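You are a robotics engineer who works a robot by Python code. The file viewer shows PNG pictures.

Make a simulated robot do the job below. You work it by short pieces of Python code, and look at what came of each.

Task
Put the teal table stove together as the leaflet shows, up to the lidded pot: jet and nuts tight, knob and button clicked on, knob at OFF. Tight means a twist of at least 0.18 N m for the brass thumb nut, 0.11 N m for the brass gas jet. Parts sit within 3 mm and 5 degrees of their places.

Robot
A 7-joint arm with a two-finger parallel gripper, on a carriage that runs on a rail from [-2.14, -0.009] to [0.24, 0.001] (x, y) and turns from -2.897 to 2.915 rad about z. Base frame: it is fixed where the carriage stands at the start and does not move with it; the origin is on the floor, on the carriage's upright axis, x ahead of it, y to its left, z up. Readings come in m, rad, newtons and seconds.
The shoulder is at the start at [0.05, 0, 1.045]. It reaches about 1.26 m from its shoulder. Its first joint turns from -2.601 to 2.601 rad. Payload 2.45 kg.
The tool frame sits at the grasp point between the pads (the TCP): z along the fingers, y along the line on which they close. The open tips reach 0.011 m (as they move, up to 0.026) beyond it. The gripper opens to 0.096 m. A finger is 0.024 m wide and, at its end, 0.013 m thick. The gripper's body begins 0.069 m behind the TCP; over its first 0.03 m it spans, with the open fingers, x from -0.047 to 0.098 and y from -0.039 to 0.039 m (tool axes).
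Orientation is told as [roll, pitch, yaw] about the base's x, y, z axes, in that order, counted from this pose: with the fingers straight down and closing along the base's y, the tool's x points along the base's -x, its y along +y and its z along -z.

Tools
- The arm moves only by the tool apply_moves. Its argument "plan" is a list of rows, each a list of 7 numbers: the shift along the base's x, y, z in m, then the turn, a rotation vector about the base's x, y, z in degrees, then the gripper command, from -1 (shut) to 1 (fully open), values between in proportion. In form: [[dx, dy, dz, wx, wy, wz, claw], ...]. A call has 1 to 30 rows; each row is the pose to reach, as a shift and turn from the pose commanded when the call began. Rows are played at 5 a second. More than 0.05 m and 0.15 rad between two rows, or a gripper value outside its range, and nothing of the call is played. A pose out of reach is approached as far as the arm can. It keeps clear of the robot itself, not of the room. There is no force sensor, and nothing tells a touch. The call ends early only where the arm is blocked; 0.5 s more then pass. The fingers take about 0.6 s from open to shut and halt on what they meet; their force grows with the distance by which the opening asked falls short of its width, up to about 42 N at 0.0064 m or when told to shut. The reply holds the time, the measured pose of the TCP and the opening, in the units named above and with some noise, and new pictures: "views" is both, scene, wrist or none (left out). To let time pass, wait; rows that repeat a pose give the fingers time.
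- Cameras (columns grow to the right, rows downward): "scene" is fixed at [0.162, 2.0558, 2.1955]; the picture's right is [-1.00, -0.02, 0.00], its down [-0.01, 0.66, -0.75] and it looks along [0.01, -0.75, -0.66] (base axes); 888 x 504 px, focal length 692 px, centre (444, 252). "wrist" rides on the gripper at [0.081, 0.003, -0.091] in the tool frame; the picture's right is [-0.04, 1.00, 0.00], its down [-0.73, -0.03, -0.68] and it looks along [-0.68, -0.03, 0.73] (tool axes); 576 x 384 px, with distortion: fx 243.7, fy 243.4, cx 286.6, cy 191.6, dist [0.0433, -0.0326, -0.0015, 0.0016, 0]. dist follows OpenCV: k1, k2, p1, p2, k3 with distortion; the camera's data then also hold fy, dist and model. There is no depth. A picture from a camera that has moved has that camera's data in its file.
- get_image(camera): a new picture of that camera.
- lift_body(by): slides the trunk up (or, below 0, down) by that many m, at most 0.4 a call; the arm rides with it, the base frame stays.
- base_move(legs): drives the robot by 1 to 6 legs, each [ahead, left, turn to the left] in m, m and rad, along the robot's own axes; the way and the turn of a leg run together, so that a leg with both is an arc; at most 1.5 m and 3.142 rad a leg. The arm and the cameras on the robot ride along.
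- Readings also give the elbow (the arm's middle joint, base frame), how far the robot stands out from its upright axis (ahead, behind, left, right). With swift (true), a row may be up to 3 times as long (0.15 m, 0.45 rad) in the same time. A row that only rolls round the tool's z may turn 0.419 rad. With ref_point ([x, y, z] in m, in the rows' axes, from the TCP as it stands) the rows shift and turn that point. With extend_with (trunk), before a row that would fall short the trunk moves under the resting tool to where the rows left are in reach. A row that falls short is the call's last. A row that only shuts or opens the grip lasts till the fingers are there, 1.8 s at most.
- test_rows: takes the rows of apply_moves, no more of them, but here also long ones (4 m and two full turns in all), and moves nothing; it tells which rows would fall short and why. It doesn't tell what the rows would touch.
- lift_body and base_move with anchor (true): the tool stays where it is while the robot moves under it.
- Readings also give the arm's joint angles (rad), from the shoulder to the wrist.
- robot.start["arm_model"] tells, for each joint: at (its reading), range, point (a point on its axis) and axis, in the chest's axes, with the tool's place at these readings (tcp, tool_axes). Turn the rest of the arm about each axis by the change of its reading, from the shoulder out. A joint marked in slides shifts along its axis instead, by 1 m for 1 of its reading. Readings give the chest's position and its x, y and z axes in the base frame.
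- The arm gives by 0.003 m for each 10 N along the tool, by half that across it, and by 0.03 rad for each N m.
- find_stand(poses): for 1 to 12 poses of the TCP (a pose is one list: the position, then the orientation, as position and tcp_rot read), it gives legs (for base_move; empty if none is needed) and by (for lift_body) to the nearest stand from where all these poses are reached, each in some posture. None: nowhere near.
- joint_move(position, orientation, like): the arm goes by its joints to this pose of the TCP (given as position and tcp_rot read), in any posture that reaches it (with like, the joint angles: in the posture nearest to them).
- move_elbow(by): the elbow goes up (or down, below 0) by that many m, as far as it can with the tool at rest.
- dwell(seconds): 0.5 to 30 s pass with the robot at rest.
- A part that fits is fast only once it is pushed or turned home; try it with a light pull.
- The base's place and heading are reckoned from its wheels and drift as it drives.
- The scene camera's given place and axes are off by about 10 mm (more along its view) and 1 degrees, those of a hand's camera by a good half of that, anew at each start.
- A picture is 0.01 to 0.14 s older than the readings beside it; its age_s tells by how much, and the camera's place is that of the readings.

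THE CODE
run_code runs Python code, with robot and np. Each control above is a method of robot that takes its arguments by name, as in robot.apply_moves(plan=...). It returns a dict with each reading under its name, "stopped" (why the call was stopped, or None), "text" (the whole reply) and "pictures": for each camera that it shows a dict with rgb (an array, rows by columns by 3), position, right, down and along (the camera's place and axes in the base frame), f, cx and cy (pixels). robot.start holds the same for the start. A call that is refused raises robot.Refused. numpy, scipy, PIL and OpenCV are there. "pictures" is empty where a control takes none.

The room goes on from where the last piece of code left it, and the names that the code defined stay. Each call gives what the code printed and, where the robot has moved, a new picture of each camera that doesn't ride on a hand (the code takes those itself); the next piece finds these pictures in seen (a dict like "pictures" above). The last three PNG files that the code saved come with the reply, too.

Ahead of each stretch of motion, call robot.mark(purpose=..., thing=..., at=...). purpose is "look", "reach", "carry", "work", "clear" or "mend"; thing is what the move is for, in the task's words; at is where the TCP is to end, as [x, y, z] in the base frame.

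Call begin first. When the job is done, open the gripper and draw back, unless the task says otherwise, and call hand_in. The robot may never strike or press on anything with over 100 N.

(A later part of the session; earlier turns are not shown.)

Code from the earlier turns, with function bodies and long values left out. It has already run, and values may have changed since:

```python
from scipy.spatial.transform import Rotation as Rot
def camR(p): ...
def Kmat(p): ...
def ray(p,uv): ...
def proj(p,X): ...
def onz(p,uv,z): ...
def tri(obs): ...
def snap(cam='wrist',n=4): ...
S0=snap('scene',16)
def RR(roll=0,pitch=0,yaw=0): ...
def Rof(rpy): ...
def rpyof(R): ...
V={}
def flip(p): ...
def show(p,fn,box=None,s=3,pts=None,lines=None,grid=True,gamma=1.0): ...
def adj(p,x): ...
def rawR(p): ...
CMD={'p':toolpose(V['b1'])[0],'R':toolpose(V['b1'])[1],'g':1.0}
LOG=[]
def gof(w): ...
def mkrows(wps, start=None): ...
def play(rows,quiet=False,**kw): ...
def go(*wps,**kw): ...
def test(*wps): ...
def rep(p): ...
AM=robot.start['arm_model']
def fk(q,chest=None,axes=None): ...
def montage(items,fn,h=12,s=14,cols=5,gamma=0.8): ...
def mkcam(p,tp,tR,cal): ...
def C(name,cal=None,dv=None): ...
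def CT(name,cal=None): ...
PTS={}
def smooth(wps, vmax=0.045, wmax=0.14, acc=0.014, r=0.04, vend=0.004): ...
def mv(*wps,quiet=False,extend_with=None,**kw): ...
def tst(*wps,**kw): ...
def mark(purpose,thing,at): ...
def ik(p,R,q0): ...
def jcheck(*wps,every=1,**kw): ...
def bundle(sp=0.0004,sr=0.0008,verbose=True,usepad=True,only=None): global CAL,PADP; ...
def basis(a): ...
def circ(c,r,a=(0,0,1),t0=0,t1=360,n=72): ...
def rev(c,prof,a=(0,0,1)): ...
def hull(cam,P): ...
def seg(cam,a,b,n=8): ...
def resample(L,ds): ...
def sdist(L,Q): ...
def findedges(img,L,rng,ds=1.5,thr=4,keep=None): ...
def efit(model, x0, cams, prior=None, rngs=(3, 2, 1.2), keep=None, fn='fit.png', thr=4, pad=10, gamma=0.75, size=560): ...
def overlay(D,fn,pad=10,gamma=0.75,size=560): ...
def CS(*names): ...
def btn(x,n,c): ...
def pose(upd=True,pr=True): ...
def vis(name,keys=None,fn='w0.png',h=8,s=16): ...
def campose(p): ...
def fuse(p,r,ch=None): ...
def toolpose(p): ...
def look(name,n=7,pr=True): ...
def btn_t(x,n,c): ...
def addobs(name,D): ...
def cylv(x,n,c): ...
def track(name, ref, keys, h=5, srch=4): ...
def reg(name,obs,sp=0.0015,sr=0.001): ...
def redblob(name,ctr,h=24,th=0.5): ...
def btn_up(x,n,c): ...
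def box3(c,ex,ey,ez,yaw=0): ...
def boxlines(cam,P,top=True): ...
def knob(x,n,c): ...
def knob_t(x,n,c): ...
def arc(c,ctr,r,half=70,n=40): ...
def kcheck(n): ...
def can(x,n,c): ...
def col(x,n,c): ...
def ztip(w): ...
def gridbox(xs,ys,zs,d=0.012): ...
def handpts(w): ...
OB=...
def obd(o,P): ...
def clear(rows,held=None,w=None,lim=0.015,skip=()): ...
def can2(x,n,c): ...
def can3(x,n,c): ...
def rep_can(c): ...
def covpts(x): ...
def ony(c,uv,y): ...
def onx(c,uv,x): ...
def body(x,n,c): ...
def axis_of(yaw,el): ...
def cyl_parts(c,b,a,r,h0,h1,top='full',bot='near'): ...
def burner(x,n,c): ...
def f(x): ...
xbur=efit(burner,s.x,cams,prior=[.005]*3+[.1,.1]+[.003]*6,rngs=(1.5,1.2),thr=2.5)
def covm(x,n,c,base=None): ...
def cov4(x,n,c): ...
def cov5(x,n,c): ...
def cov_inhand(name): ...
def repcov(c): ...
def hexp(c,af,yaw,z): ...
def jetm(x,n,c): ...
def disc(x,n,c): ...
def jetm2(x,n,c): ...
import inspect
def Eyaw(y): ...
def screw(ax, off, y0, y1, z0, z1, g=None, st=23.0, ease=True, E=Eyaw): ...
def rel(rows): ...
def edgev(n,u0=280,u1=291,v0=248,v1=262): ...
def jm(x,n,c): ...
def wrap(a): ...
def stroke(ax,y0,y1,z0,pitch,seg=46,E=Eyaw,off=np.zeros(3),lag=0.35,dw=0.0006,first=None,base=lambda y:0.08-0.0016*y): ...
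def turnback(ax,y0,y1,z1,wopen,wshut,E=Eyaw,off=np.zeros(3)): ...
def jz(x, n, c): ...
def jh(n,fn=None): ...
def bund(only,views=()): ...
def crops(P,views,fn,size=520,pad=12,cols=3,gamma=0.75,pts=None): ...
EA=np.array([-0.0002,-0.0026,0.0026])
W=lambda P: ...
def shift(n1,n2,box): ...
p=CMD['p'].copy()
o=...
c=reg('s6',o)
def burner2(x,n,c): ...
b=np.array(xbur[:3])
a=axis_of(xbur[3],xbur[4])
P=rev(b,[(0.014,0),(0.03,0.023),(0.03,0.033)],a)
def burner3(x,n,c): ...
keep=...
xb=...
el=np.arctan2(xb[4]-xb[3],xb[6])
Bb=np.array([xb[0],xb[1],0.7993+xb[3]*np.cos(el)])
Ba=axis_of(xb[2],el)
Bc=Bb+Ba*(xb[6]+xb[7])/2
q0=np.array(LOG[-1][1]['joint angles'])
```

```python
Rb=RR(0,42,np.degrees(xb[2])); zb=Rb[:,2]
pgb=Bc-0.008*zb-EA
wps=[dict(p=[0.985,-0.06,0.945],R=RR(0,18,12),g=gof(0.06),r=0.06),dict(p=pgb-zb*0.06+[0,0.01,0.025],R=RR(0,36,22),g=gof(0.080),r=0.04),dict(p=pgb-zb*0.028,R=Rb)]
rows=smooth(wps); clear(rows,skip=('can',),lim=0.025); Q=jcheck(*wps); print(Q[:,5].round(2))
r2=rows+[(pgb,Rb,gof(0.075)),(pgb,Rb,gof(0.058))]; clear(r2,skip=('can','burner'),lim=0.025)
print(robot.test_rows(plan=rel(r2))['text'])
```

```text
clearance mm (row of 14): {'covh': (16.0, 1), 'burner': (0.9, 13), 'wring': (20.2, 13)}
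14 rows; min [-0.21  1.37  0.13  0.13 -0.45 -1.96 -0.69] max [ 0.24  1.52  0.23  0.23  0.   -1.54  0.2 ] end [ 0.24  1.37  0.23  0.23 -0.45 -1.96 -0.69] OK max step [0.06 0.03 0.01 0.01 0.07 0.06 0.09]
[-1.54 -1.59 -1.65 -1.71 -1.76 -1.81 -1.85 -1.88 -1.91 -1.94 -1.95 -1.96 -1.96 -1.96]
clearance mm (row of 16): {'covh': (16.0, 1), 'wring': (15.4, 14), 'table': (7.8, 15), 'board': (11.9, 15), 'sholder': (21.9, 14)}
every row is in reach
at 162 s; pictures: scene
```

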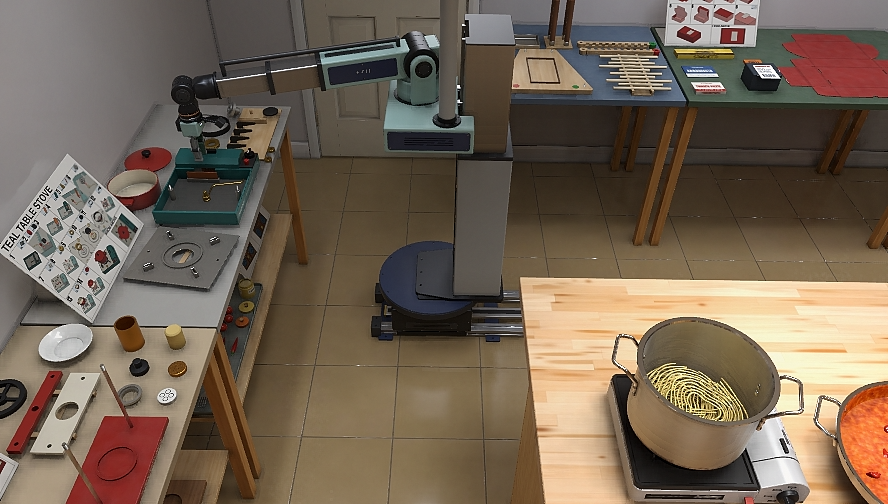

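```python
mark('reach','burner',pgb)
play(rows)
look('u1'); show(V['u1'],'a.png',None,2)
print(vis('u1',keys=['peg','brd_fl','brd_fr','brd_nr','sup1','sup2','sup3','sup4','nut1','nut2']))
```

```text
t 165.3 cmd [ 0.9994 -0.2722  0.8499] [ 0.   42.   23.26] read [1.0015, -0.2756, 0.8531] [ 0.06 41.83 23.32] w 0.0802 q [0.246, 1.375, 0.236, 0.236, -0.45, -1.958, -0.695]
u1 pose [ 1.0012 -0.2747  0.8523] [ 0.01 41.84 23.22] err mm [ 1.9 -2.5  2.4] deg [ 0.07 -0.14 -0.04] spread [2.2 0.6 0.2]
{'brd_fr': array([322.423 , 303.5679]), 'peg': array([236.2808, 358.007 ])}
at 165 s; pictures: scene, a.png, w0.png
```

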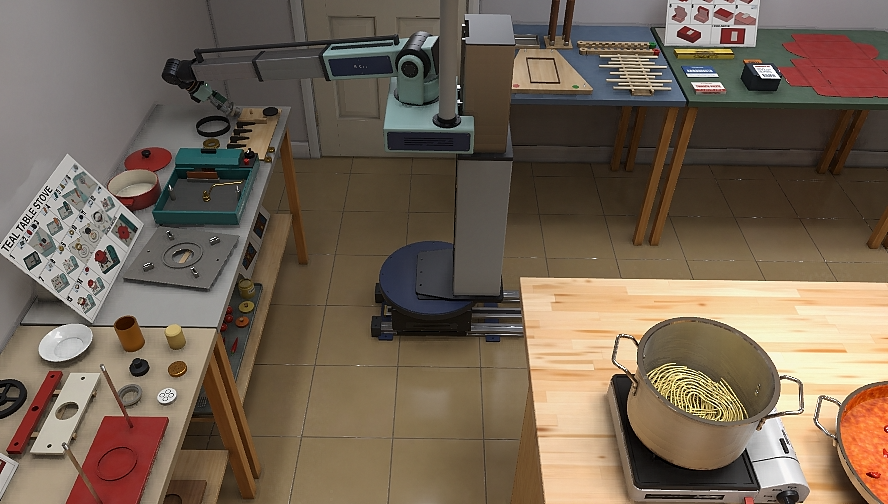

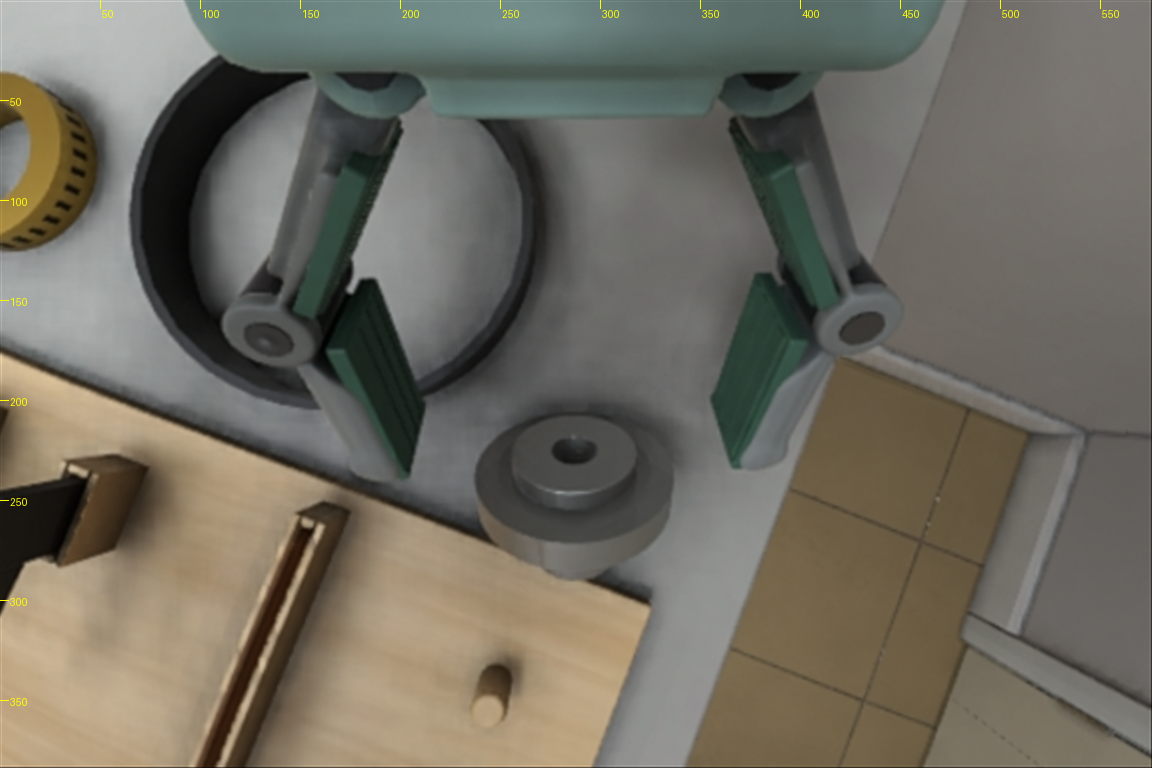

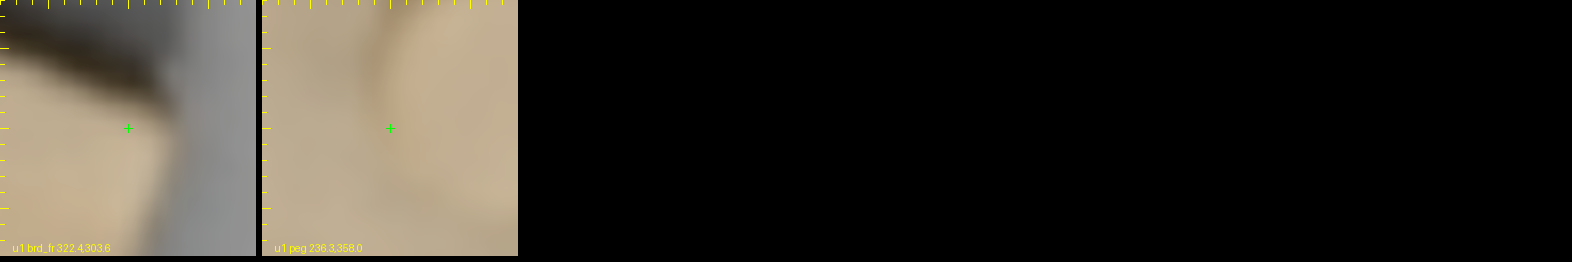

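```python
addobs('u1',{'brd_fr':(325.7,303.0),'peg':(244.3,355.6)})
addobs('s1',{'brd_fr':(403.2,201.0),'peg':(376.8,228.6),'sh_n':(286.3,331.0),'bodyc':(11.0,98.5)})
addobs('s2',{'brd_fr':(416.1,180.6),'peg':(386.7,207.3)})
bund(['peg','brd_fr','sh_n'],['u1','s1','s2'])
def burner4(x,n,c):
    b=np.array(x[:3]); a=axis_of(x[3],x[4]); r1,R_,r2,h1,h2,h3=x[5:11]
    if n.startswith('u'): return cyl_parts(c,b,a,R_,h1,h2,'full','near')+cyl_parts(c,b,a,r2,h2,h3,'full','near')+[proj(c,circ(b+a*h3,x[11],a))]
    return burner2(x,n,c)
keep['u1']=lambda u,v: not(262<u<312 and v<216 and False)
xb4=efit(burner4,[*Bb,xb[2],el,0.014,0.029,0.017,0.0225,0.0326,0.0382,0.006],{n:C(n) for n in ('s1','s2','v1','b1','u1')},prior=[.01,.01,.01,.2,.2,.002,.002,.003,.003,.003,.003,.003],keep=keep,size=480,rngs=(4,3,2,1.2))
```

```text
cal deg [ 0.508  -0.8329 -0.0708] +- [0.033  0.0378 0.0469] mm [-0.6306 -0.8516  3.0721] +- [0.2716 0.1122 0.4643] pad [0.0235 0.0229 0.043  0.0486 0.0498 0.0106 0.0153 0.0166 0.0257] cost 362.9834982812132 376
s1 [ 0.008 -0.012 -0.011] [ 0.03 -0.85  0.56]
s2 [0.009 0.004 0.013] [ 0.67 -0.43 -0.03]
u1 [-0.005  0.004 -0.018] [-0.7   2.42  1.13]
brd_fr [ 0.9451 -0.3253  0.8064] [0.4 0.5 0.6] {'start': (-0.0, 0.1), 'b1': (0.1, 0.2), 'k2': (-0.3, -0.3), 'v1': (0.1, 0.1), 'u1': (0.5, 0.3), 's1': (-0.0, -0.2), 's2': (-1.4, 0.2)}
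peg [ 0.9048 -0.2851  0.8226] [0.5 0.5 0.6] {'start': (0.1, 0.1), 'b1': (0.4, -0.3), 'k2': (0.1, 0.7), 'u1': (-0.8, -0.2), 's1': (-0.2, 0.0), 's2': (0.9, -0.2)}
sh_n [ 0.8346 -0.2167  0.8461] [0.4 0.4 0.5] {'bt1': (-0.2, 0.0), 'st2': (-0.3, -0.0), 'bt2': (-0.2, 0.1), 'k3': (-0.5, 0.2), 'k2': (0.1, -0.2), 's1': (0.1, 0.2)}
fit [ 0.9559 -0.293   0.8094  0.41    0.5603  0.0143  0.0291  0.0181  0.0224  0.0328  0.0385  0.0064] sd [0.0002 0.0002 0.0002 0.0058 0.0053 0.0003 0.0001 0.0001 0.0002 0.0002 0.0002 0.0002] rms px 0.49 n 995
at 165 s; pictures: fit.png
```

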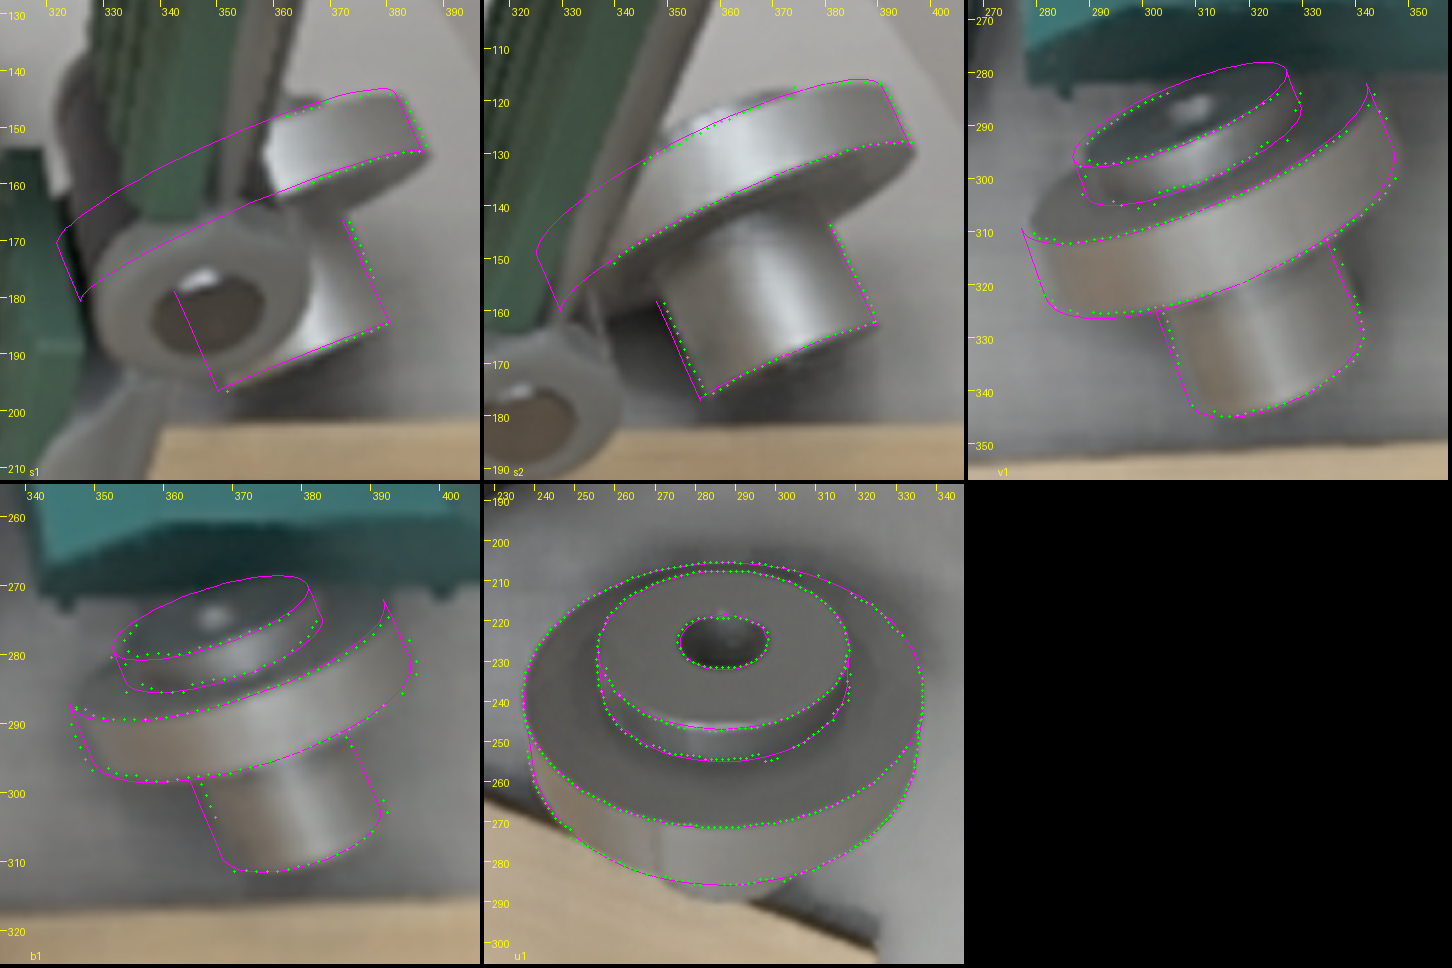

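```python
c=C('u1'); Bb=xb4[:3]; Ba=axis_of(xb4[3],xb4[4]); Bc=Bb+Ba*(xb4[8]+xb4[9])/2
bt=c['tR'].T@(Bc-c['tp']); print('disc centre in tool',bt*1e3,'axis',c['tR'].T@Ba)
d=c['tR']@(bt-[0,0,0.008]); p=CMD['p']+d; print(d,p)
rows=smooth([dict(p=p,g=gof(0.070))],acc=0.008,vend=0.003); clear(rows+[(p,CMD['R'],gof(0.058))],skip=('can','burner'),lim=0.02)
play(rows)
go(dict(g=gof(0.045)))
look('u2'); show(V['u2'],'a.png',None,2)
```

```text
disc centre in tool [-0.3835 -1.3337 39.1439] axis [-0.2764  0.0043 -0.961 ]
[-0.0183 -0.0093 -0.0235] [ 0.9811 -0.2815  0.8264]
clearance mm (row of 5): {'table': (5.1, 4), 'wring': (15.8, 2), 'board': (9.2, 4)}
t 166.5 cmd [ 0.9811 -0.2815  0.8264] [ 0.   42.   23.26] read [0.9814, -0.284, 0.831] [ 0.06 41.83 23.32] w 0.0703 q [0.26, 1.347, 0.229, 0.229, -0.454, -1.927, -0.696]
t 167.2 cmd [ 0.9811 -0.2815  0.8264] [ 0.   42.   23.26] read [0.9813, -0.284, 0.8311] [ 0.06 41.83 23.32] w 0.0534 q [0.26, 1.347, 0.229, 0.229, -0.454, -1.927, -0.696]
u2 pose [ 0.9803 -0.2829  0.8299] [ 0.03 41.88 23.27] err mm [-0.7 -1.5  3.5] deg [ 0.07 -0.1  -0.02] spread [1.4 0.6 0.9]
at 167 s; pictures: scene, a.png
```

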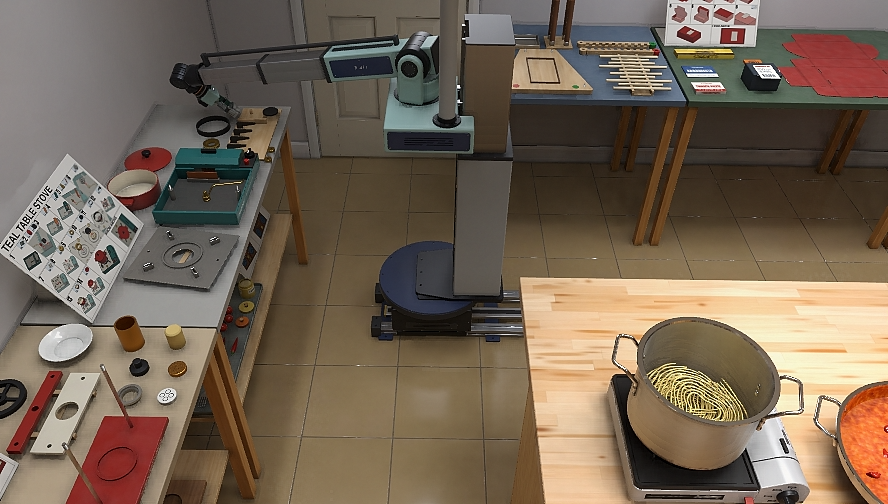

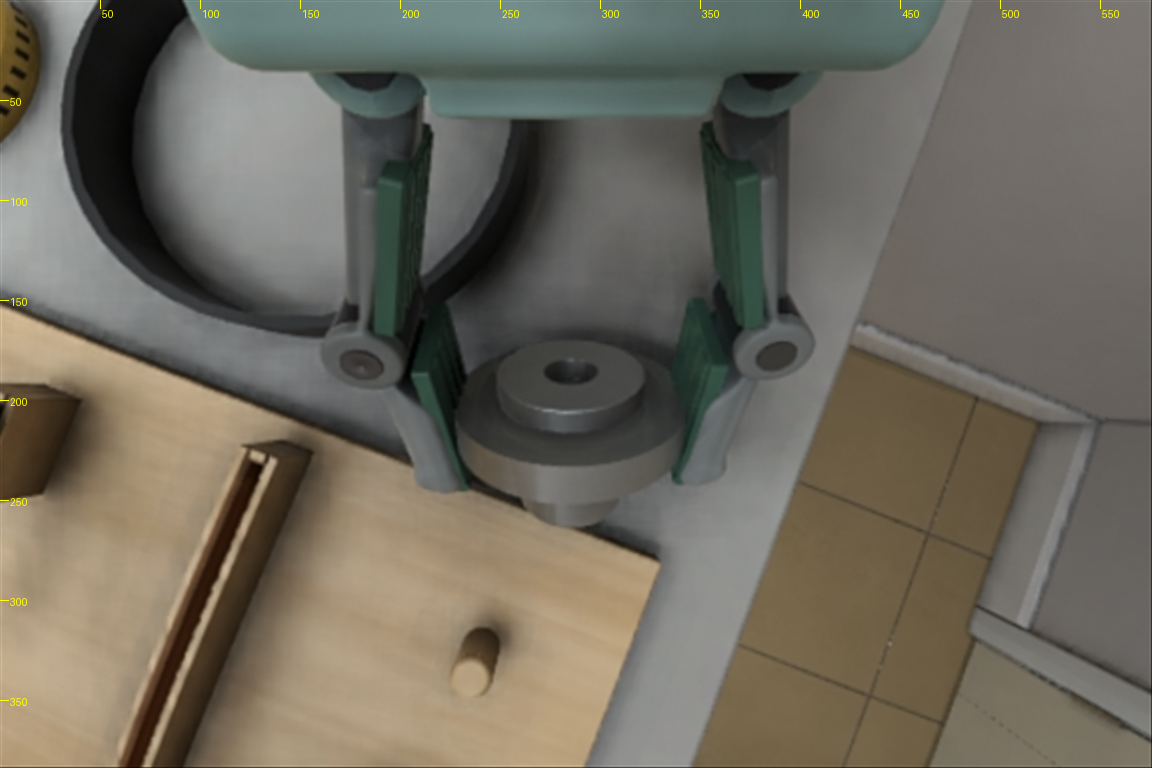

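```python
def burnT(x,n,c):
    a=np.array([np.sin(x[3])*np.cos(x[4]),np.sin(x[4]),-np.cos(x[3])*np.cos(x[4])]); b=np.array(x[:3])-a*0.0276
    R_,r2,h1,h2,h3,rb,r1=0.029,x[5],x[6],0.0328,x[7],x[8],0.014
    return cyl_parts(c,b,a,R_,h1,h2,'full','near')[2:]+cyl_parts(c,b,a,r2,h2,h3,'full','near')+[proj(c,circ(b+a*h3,rb,a))]+[proj(c,circ(b,r1,a))]
def fitburn(n,x0,fn='fit.png'):
    x=efit(burnT,x0,{n:CT(n)},prior=[.01,.01,.01,.2,.2,.002,.002,.002,.002],keep={n:lambda u,v:232<u<337},rngs=(4,3,2,1.2),size=700,fn=fn)
    a=np.array([np.sin(x[3])*np.cos(x[4]),np.sin(x[4]),-np.cos(x[3])*np.cos(x[4])]); print('centre',x[:3]*1e3,'tilt',np.degrees(x[3:5])); return x,a
def burnT(x,n,c):
    a=np.array([np.sin(x[3])*np.cos(x[4]),np.sin(x[4]),-np.cos(x[3])*np.cos(x[4])]); b=np.array(x[:3])-a*0.0276
    R_,r2,h1,h2,h3,rb,r1=0.029,x[5],x[6],0.0328,x[7],x[8],0.014
    T=proj(c,circ(b,r1,a)); T=cyl_parts(c,b,a,r1,0,0.004,None,'near')[-1]
    return cyl_parts(c,b,a,R_,h1,h2,'full','near')[2:]+cyl_parts(c,b,a,r2,h2,h3,'full','near')+[proj(c,circ(b+a*h3,rb,a)),T]
xt,at_=fitburn('u2',[0,0,0.009,np.radians(-16),0,0.018,0.0224,0.0385,0.0064])
```

```text
fit [-0.001  -0.0001  0.0071 -0.2829 -0.0095  0.0181  0.0194  0.0385  0.0064] sd [0.0003 0.0001 0.0004 0.0037 0.0048 0.0001 0.0003 0.0002 0.0002] rms px 0.46 n 451
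centre [-1.0295 -0.1233  7.107 ] tilt [-16.2065  -0.5417]
at 167 s; pictures: fit.png
```

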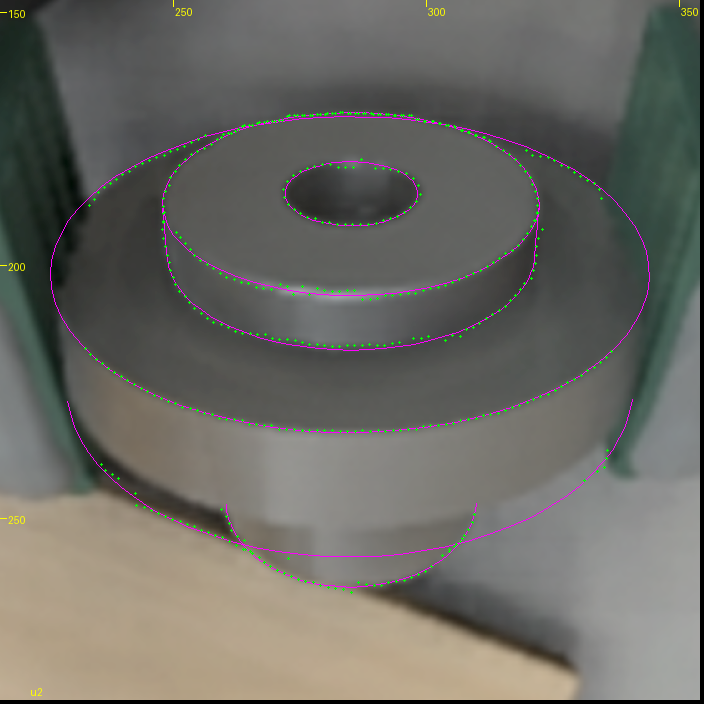

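```python
OB.pop('burner'); OB['jet']=('c',0.9283,0.2697,0.012,0.8465)
JAX=np.array([0.9283,0.2698])
Bt=xt[:3]-at_*0.0276
HELD=rev(Bt,[(0.014,0),(0.029,0.0224),(0.029,0.033),(0.018,0.0385)],at_)[::3]
Rp=RR(0,-16.2,0); ph=np.r_[JAX,0.8555]-Rp@Bt-EA; print(ph,Rp@at_)
wps=[dict(p=CMD['p']+[0.006,0.003,0.06],R=RR(0,36,22),r=0.04),dict(p=[0.975,-0.15,0.952],R=RR(0,18,14),r=0.06),dict(p=[0.945,0.14,0.956],R=RR(0,-9,3),r=0.06),dict(p=ph+[0,0,0.045],R=Rp,r=0.03),dict(p=ph)]
rows=smooth(wps); clear(rows,held=HELD,w=0.0534,skip=('can','stove'),lim=0.02); Q=jcheck(*wps); print(Q[:,5].round(2))
```

```text
[0.9255 0.2723 0.887 ] [ 0.0001 -0.0095  1.    ]
clearance mm (row of 18): {'table': (14.5, 0), 'board': (17.0, 0), 'held:table': (6.3, 0), 'held:board': (12.7, 0), 'held:jet': (8.9, 17)}
18 rows; min [-0.41  1.37  0.11  0.11 -0.43 -1.92 -0.69] max [ 0.26  1.54  0.23  0.23 -0.01 -1.17  0.45] end [-0.41  1.43  0.11  0.11 -0.12 -1.17  0.45] OK max step [0.07 0.05 0.01 0.01 0.08 0.07 0.1 ]
[-1.92 -1.92 -1.9  -1.87 -1.82 -1.78 -1.72 -1.66 -1.59 -1.52 -1.45 -1.38 -1.33 -1.28 -1.24 -1.2  -1.17 -1.17]
at 167 s; pictures: none, as the robot has not moved
```

```python
mark('carry','burner',ph-[0,0,0.026])
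play(rows)
look('u3'); show(V['u3'],'a.png',None,2)
xt,at_=fitburn('u3',np.r_[xt[:6],0.0224,xt[7:]])
print(vis('u3',keys=['sNL','sNR','sFL','sFR','sNLb','sFLb','rstud','bodyL','nLn','shn','shf']))
```

```text
t 171.3 cmd [0.9255 0.2723 0.887 ] [  0.  -16.2  -0. ] read [0.9257, 0.2664, 0.8895] [ -0.11 -16.16  -0.06] w 0.0534 q [-0.401, 1.426, 0.11, 0.11, -0.119, -1.169, 0.436]
u3 pose [0.9263 0.267  0.8888] [ -0.06 -16.13   0.03] err mm [ 0.8 -5.3  1.7] deg [-0.06  0.07  0.01] spread [1.9 1.2 0.4]
fit [-0.0012 -0.0002  0.0074 -0.2789 -0.01    0.018   0.0227  0.0386  0.0064] sd [0.0003 0.0001 0.0003 0.0033 0.0041 0.0001 0.0002 0.0001 0.0002] rms px 0.27 n 490
centre [-1.1674 -0.1546  7.3821] tilt [-15.9793  -0.5704]
{'rstud': array([278.3963, 151.0689]), 'bodyL': array([158.1067, 161.131 ]), 'nLn': array([481.1783, 249.9187]), 'sNL': array([446.777, 303.599]), 'sNR': array([464.6787, 303.0279]), 'sFL': array([378.7355, 200.6574]), 'sFR': array([389.4449, 200.3825]), 'sNLb': array([439.9326, 317.8398]), 'sFLb': array([376.5345, 212.8436]), 'shn': array([468.3983, 264.0559]), 'shf': array([391.506 , 177.7468])}
at 171 s; pictures: scene, a.png, fit.png, w0.png
```

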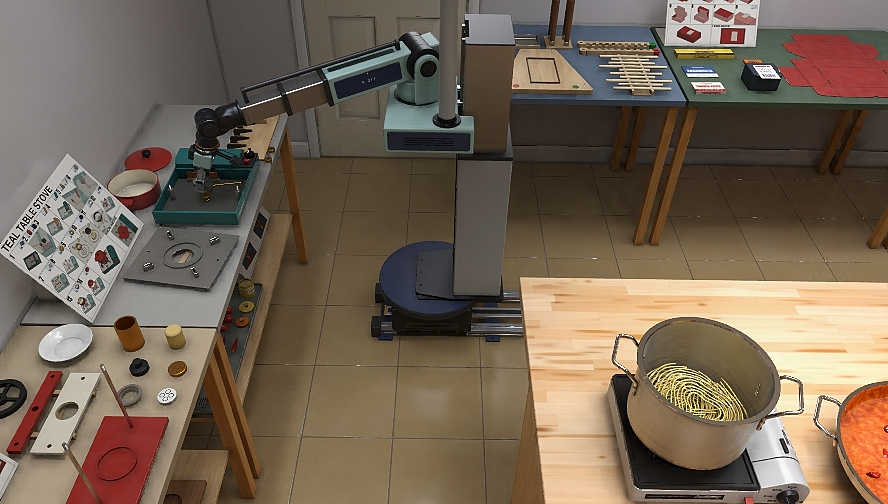

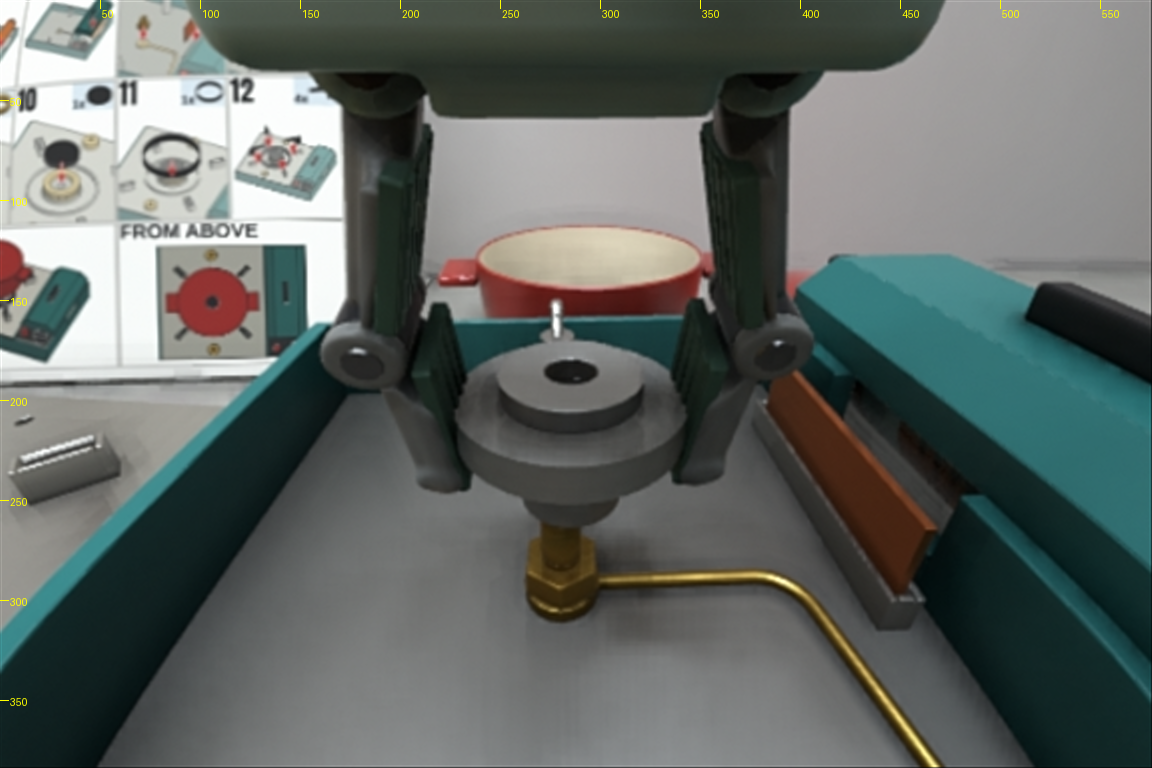

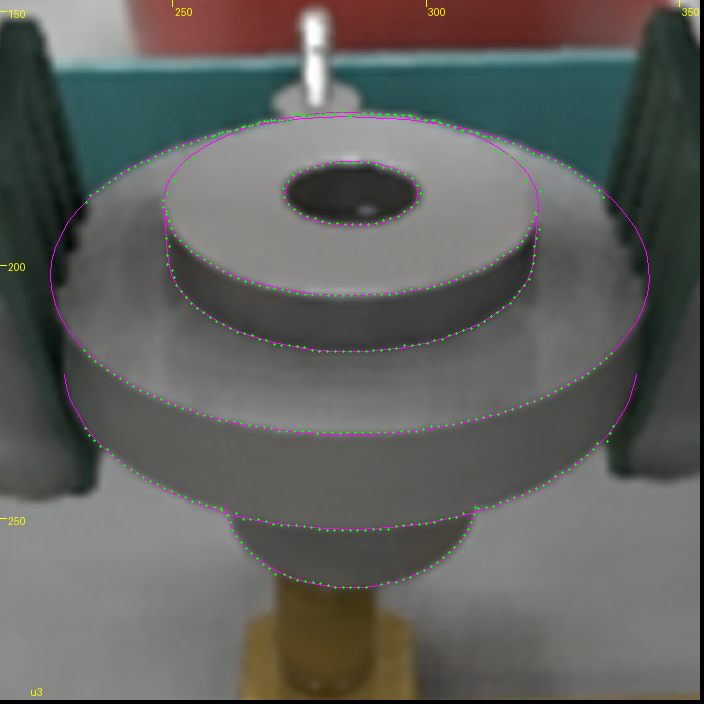

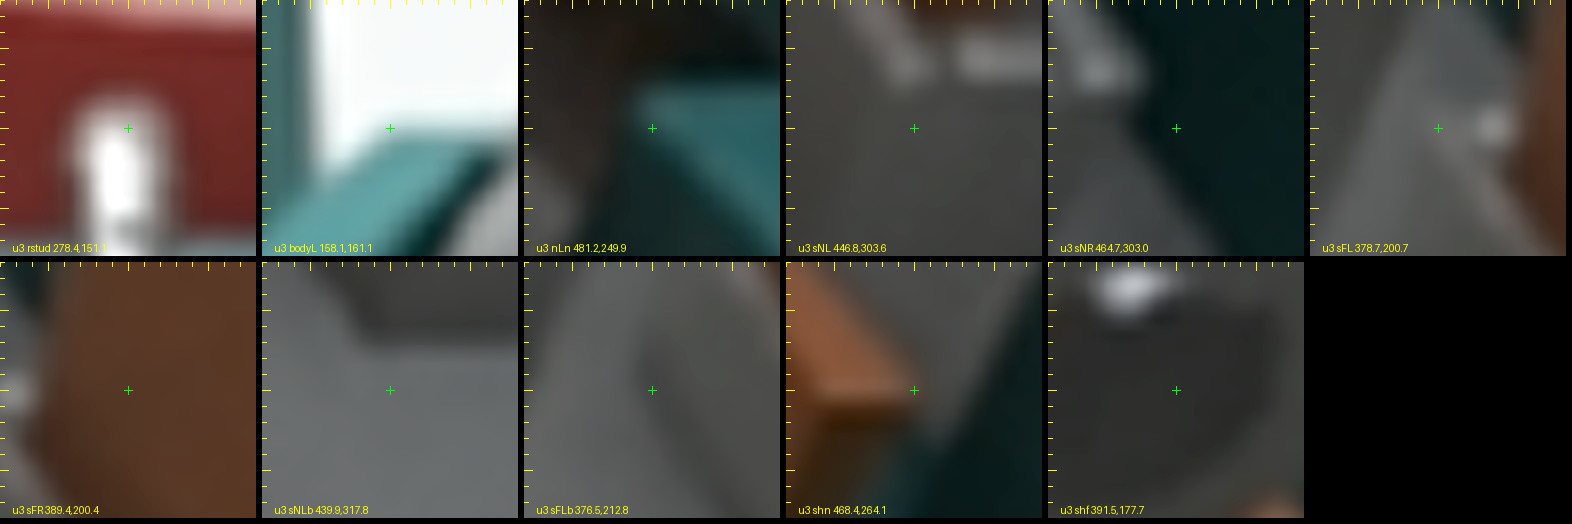

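```python
o={'rstud':(277.9,150.2),'bodyL':(157.9,161.4),'nLn':(480.0,247.5),'sNL':(445.3,301.2),'sNR':(463.3,300.5),'sNLb':(438.1,315.4),'sFLb':(375.3,211.6)}
c=reg('u3',o,sp=0.002)
Bt=xt[:3]-at_*0.0276
tb=c['tp']+c['tR']@Bt; print('tube bottom',tb,'axis',c['tR']@at_)
def jetw(x,n,c):
    return cyl_parts(c,np.array([x[0],x[1],0.829]),np.array([0,0,1.]),0.0058,0.002,0.008,None,None)+[arc(c,[x[0],x[1],x[2]],0.012,60)]
xj=efit(jetw,[*JAX,0.8138],{'u3':c},prior=[.003,.005,.003],size=600)
print('shield near top',tri([(C('u3'),(465.6,265.2)),(C('s6'),(287.9,333.4))]))
```

```text
reg u3 dv deg [ 0.07 -0.03 -0.05] mm [-1.09 -0.44 -0.5 ] tp [0.9252 0.2665 0.8883] err [-0.31 -5.72  1.23] res {'rstud': (-0.1, 0.0), 'bodyL': (-0.0, -0.9), 'nLn': (-0.5, 0.1), 'sNL': (0.0, -0.1), 'sNR': (-0.1, 0.1), 'sNLb': (0.5, 0.0), 'sFLb': (0.5, 0.1)}
tube bottom [0.9285 0.2667 0.8539] axis [-0.0031 -0.0101  0.9999]
fit [0.9273 0.2699 0.8136] sd [0.0018 0.0003 0.0027] rms px 0.26 n 37
shield near top (array([0.9132, 0.1714, 0.8504]), [np.float64(0.00011378512712085266), np.float64(0.00011378512712085041)])
at 171 s; pictures: fit.png
```

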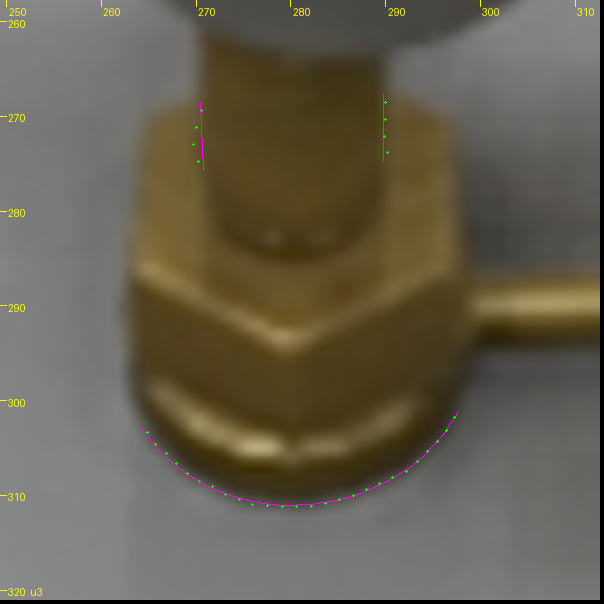

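```python
p=CMD['p']+[-0.0002,0.0032,-0.0055]
mv(dict(p=p),acc=0.004,vend=0.002)
look('u4'); o=track('u4','u3',['rstud','bodyL','nLn','sNL','sNR','sNLb']) 
addobs('u3',{'rstud':(277.9,150.2),'bodyL':(157.9,161.4),'nLn':(480.0,247.5),'sNL':(445.3,301.2),'sNR':(463.3,300.5),'sNLb':(438.1,315.4),'sFLb':(375.3,211.6)})
o=track('u4','u3',['rstud','bodyL','nLn','sNL','sNR','sNLb']); c=reg('u4',o,sp=0.002)
tb=c['tp']+c['tR']@Bt; print('tube bottom',tb)
xj=efit(jetw,[*JAX,0.8125],{'u4':c},prior=[.003,.005,.0001],size=600)
```

```text
t 172.1 cmd [0.9253 0.2755 0.8815] [  0.  -16.2  -0. ] read [0.9254, 0.2707, 0.8855] [ -0.11 -16.16  -0.06] w 0.0534 q [-0.41, 1.419, 0.11, 0.11, -0.122, -1.164, 0.445]
u4 pose [0.9246 0.2717 0.8838] [ -0.14 -16.15  -0.01] err mm [-0.8 -3.7  2.3] deg [-0.13  0.05 -0.04] spread [1.  0.4 1.9]
reg u4 dv deg [ 0.1  -0.04 -0.1 ] mm [-0.32 -0.35 -0.16] tp [0.9243 0.2714 0.8837] err [-1.08 -4.09  2.14] res {'rstud': (-0.1, -0.3), 'bodyL': (0.3, -1.0), 'nLn': (-0.5, 0.1), 'sNL': (0.1, 0.1), 'sNR': (-0.2, 0.0), 'sNLb': (0.8, 0.2)}
tube bottom [0.9275 0.2715 0.8493]
fit [0.9281 0.2698 0.8125] sd [0.0003 0.0003 0.0001] rms px 0.2 n 34
at 172 s; pictures: scene, fit.png
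```

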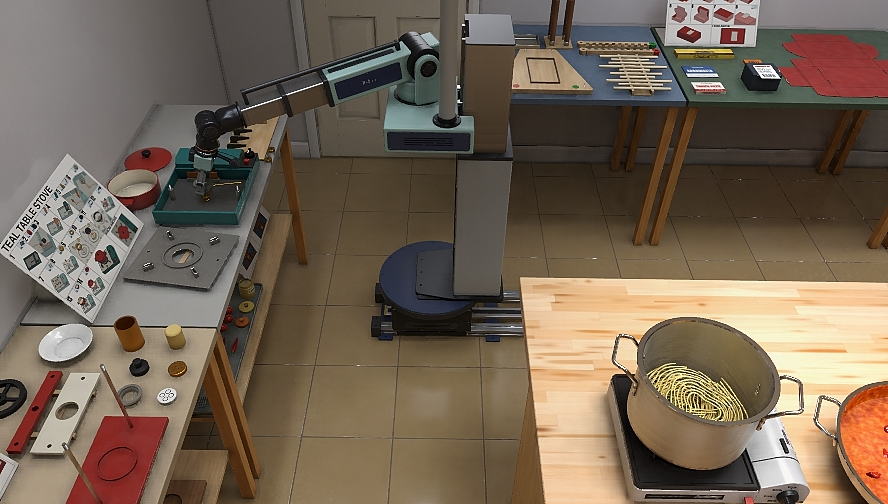

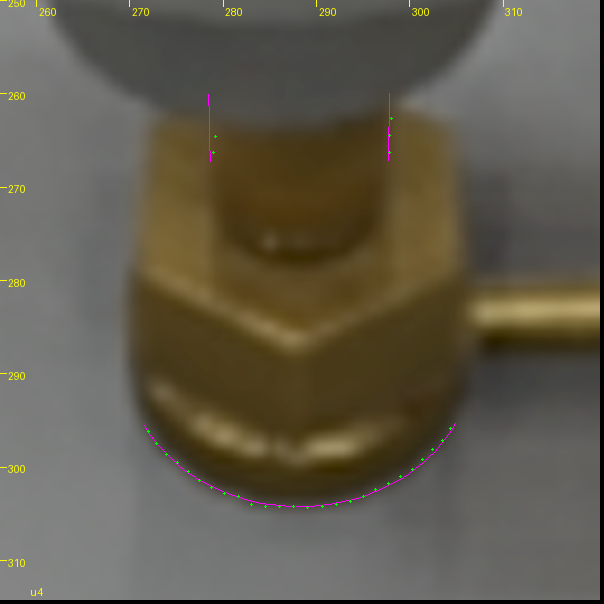

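```python
p0=CMD['p']+[0.0007,-0.0014,0]
go(dict(p=p0-[0,0,0.001]),dict(p=p0-[0,0,0.009],v=0.002))
look('u5'); o=track('u5','u4',['rstud','bodyL','nLn','sNL','sNR','sNLb']); c=reg('u5',o,sp=0.002)
xt5,a5=fitburn('u5',xt,fn=None)
tb=c['tp']+c['tR']@(xt5[:3]-a5*0.0276); print('tube bottom',tb)
show(V['u5'],'a.png',(200,140,380,320),5,gamma=0.7)
```

```text
t 173.5 cmd [0.926  0.2741 0.8725] [  0.  -16.2  -0. ] read [0.926, 0.2692, 0.8755] [ -0.34 -16.21   0.11] w 0.0534 q [-0.41, 1.407, 0.112, 0.112, -0.127, -1.152, 0.449]
u5 pose [0.9261 0.271  0.8748] [ -0.36 -16.18   0.04] err mm [ 0.  -3.1  2.3] deg [-0.34  0.02 -0.06] spread [1.3 1.5 1. ]
reg u5 dv deg [ 0.06 -0.06 -0.06] mm [-1.2  -0.13 -0.21] tp [0.9249 0.2708 0.8746] err [-1.18 -3.22  2.06] res {'rstud': (0.3, -0.6), 'bodyL': (-0.0, 0.1), 'nLn': (0.2, 0.3), 'sNL': (-0.3, -0.0), 'sNR': (0.1, 0.2), 'sNLb': (-0.2, -0.2)}
fit [-0.001  -0.0002  0.0072 -0.2796 -0.0094  0.018   0.0228  0.0386  0.0064] sd [0.0003 0.0001 0.0003 0.0034 0.0042 0.0001 0.0002 0.0001 0.0002] rms px 0.28 n 493
centre [-0.9995 -0.1712  7.1773] tilt [-16.0217  -0.5379]
tube bottom [0.9279 0.2708 0.8404]
at 173 s; pictures: scene, a.png
```

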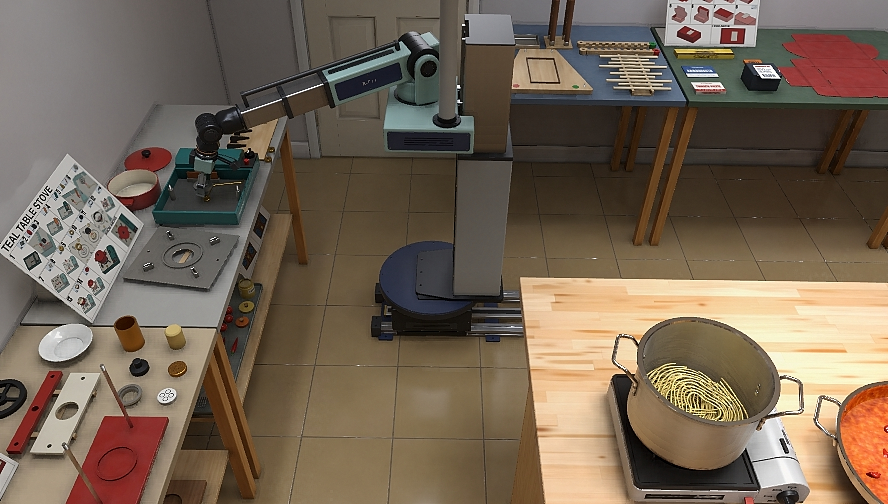

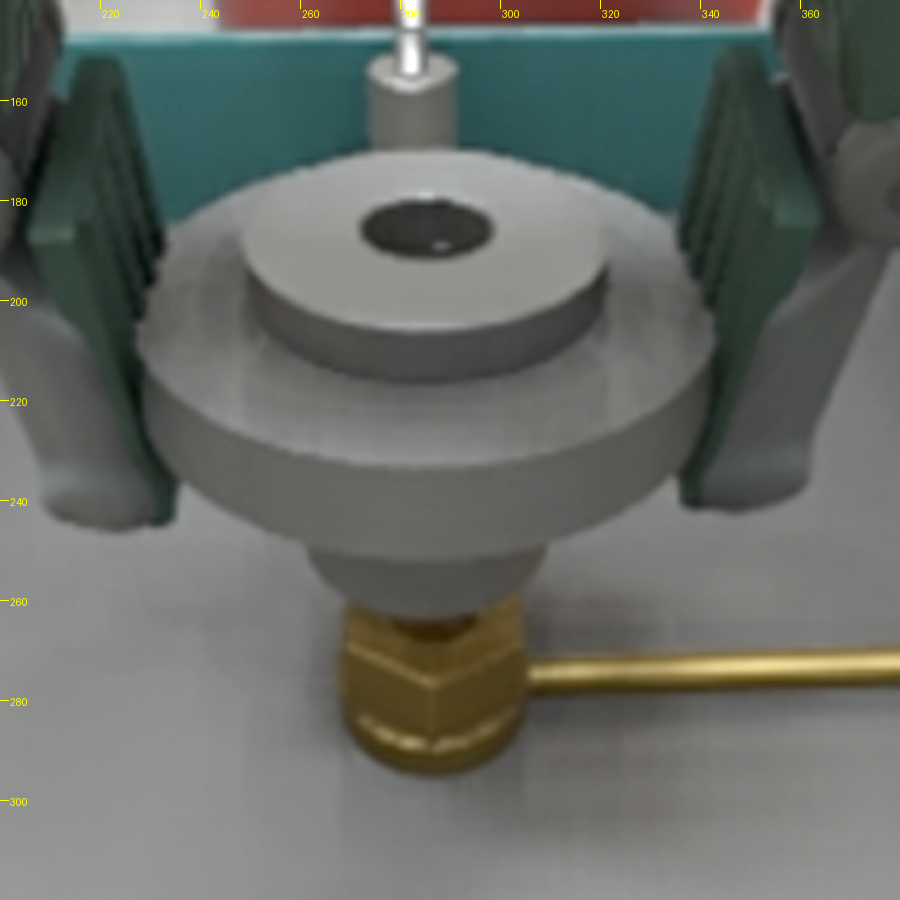

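```python
go(dict(p=CMD['p']+[0.0002,-0.0007,-0.016],v=0.0035))
look('u6'); o=track('u6','u5',['rstud','bodyL','nLn','sNL','sNR','sNLb']); c=reg('u6',o,sp=0.002)
xt5,a5=fitburn('u6',xt,fn=None)
tb=c['tp']+c['tR']@(xt5[:3]-a5*0.0276); print('tube bottom',tb,c['tR']@a5)
show(V['u6'],'a.png',(200,140,380,320),5,gamma=0.7)
```

```text
t 174.6 cmd [0.9262 0.2734 0.8565] [  0.  -16.2  -0. ] read [0.9242, 0.2687, 0.8639] [ -0.06 -16.39  -0.06] w 0.0534 q [-0.407, 1.388, 0.112, 0.112, -0.126, -1.129, 0.449]
u6 pose [0.9252 0.2699 0.8624] [ -0.11 -16.34  -0.02] err mm [-1.  -3.4  5.8] deg [-0.11 -0.14 -0.05] spread [2.3 0.6 2. ]
reg u6 dv deg [-0.01 -0.01  0.03] mm [-1.27  0.64 -0.1 ] tp [0.9239 0.2706 0.8623] err [-2.32 -2.8   5.73] res {'rstud': (0.6, -0.8), 'bodyL': (-0.3, 0.5), 'nLn': (-0.1, 0.0), 'sNL': (0.1, 0.0), 'sNR': (-0.3, 0.0), 'sNLb': (0.1, -0.1)}
fit [-0.0011 -0.0001  0.0072 -0.2785 -0.01    0.018   0.0228  0.0386  0.0064] sd [0.0003 0.0001 0.0004 0.0035 0.0046 0.0001 0.0002 0.0001 0.0002] rms px 0.28 n 481
centre [-1.0784 -0.1476  7.2485] tilt [-15.9561  -0.575 ]
tube bottom [0.9272 0.2706 0.828 ] [-0.0069 -0.008   0.9999]
at 175 s; pictures: scene, a.png
```

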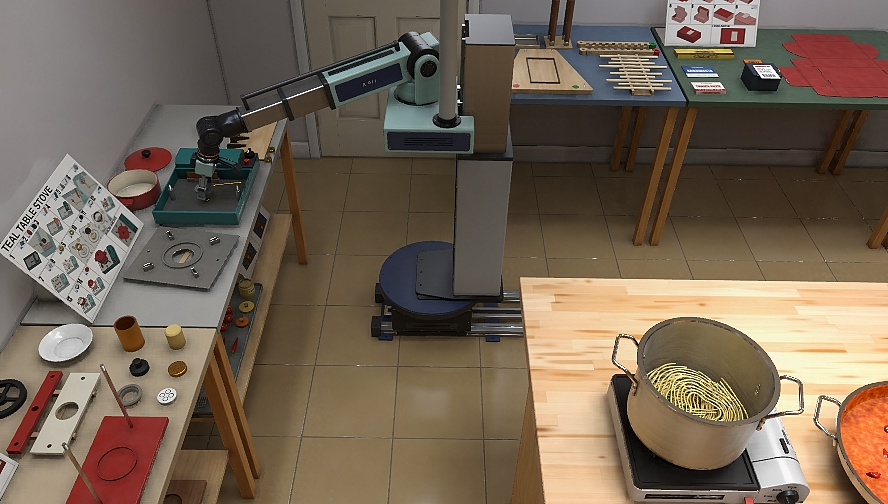

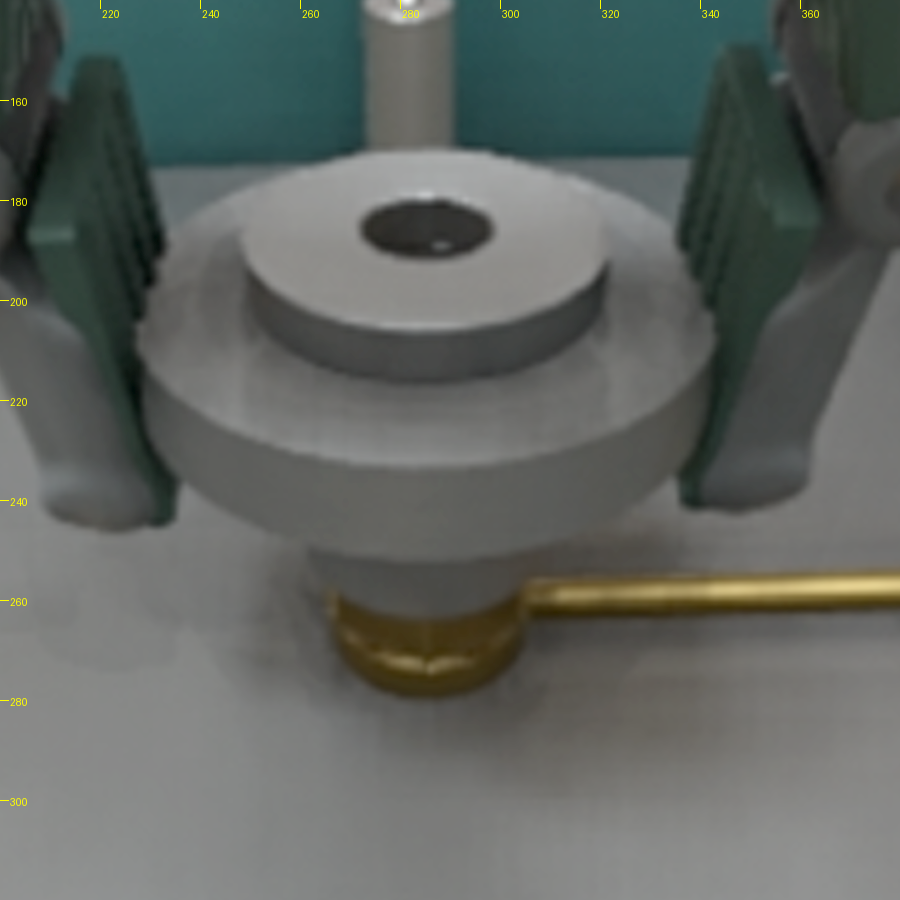

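```python
OB['burner']=('c',0.928,0.27,0.029,0.861); OB['boss']=('c',0.928,0.27,0.018,0.8667); OB.pop('jet')
P=np.array([[0.935,0.54,0.81]])
for n in V:
    if 'rgb' in V[n]:
        try:
            c=C(n); Xc=((P-c['position'])@camR(c))[0]
            if Xc[2]>0.03 and abs(Xc[0]/Xc[2])<1.3 and abs(Xc[1]/Xc[2])<0.85: print(n,proj(c,P)[0].round(0),Xc[2].round(2),c['position'].round(2))
        except Exception as e: pass
print(type(S0), [k for k in S0] if isinstance(S0,dict) else '')
sc=snap('scene',8); show(sc,'a.png',(105,205,255,305),10,gamma=0.8)
show(V['leaf'],'b.png',None,3)
```

```text
j1 [174.  20.] 0.46 [ 0.98 -0.05  0.93]
j2 [173.  12.] 0.46 [ 0.99 -0.05  0.91]
j9 [530. 126.] 0.24 [1.   0.23 0.94]
j10 [530. 125.] 0.24 [1.   0.23 0.94]
j17 [408.  81.] 0.3 [0.97 0.2  0.93]
<class 'dict'> ['position', 'right', 'down', 'along', 'f', 'cx', 'cy', 'age_s', 'rgb']
at 175 s; pictures: a.png, b.png
```

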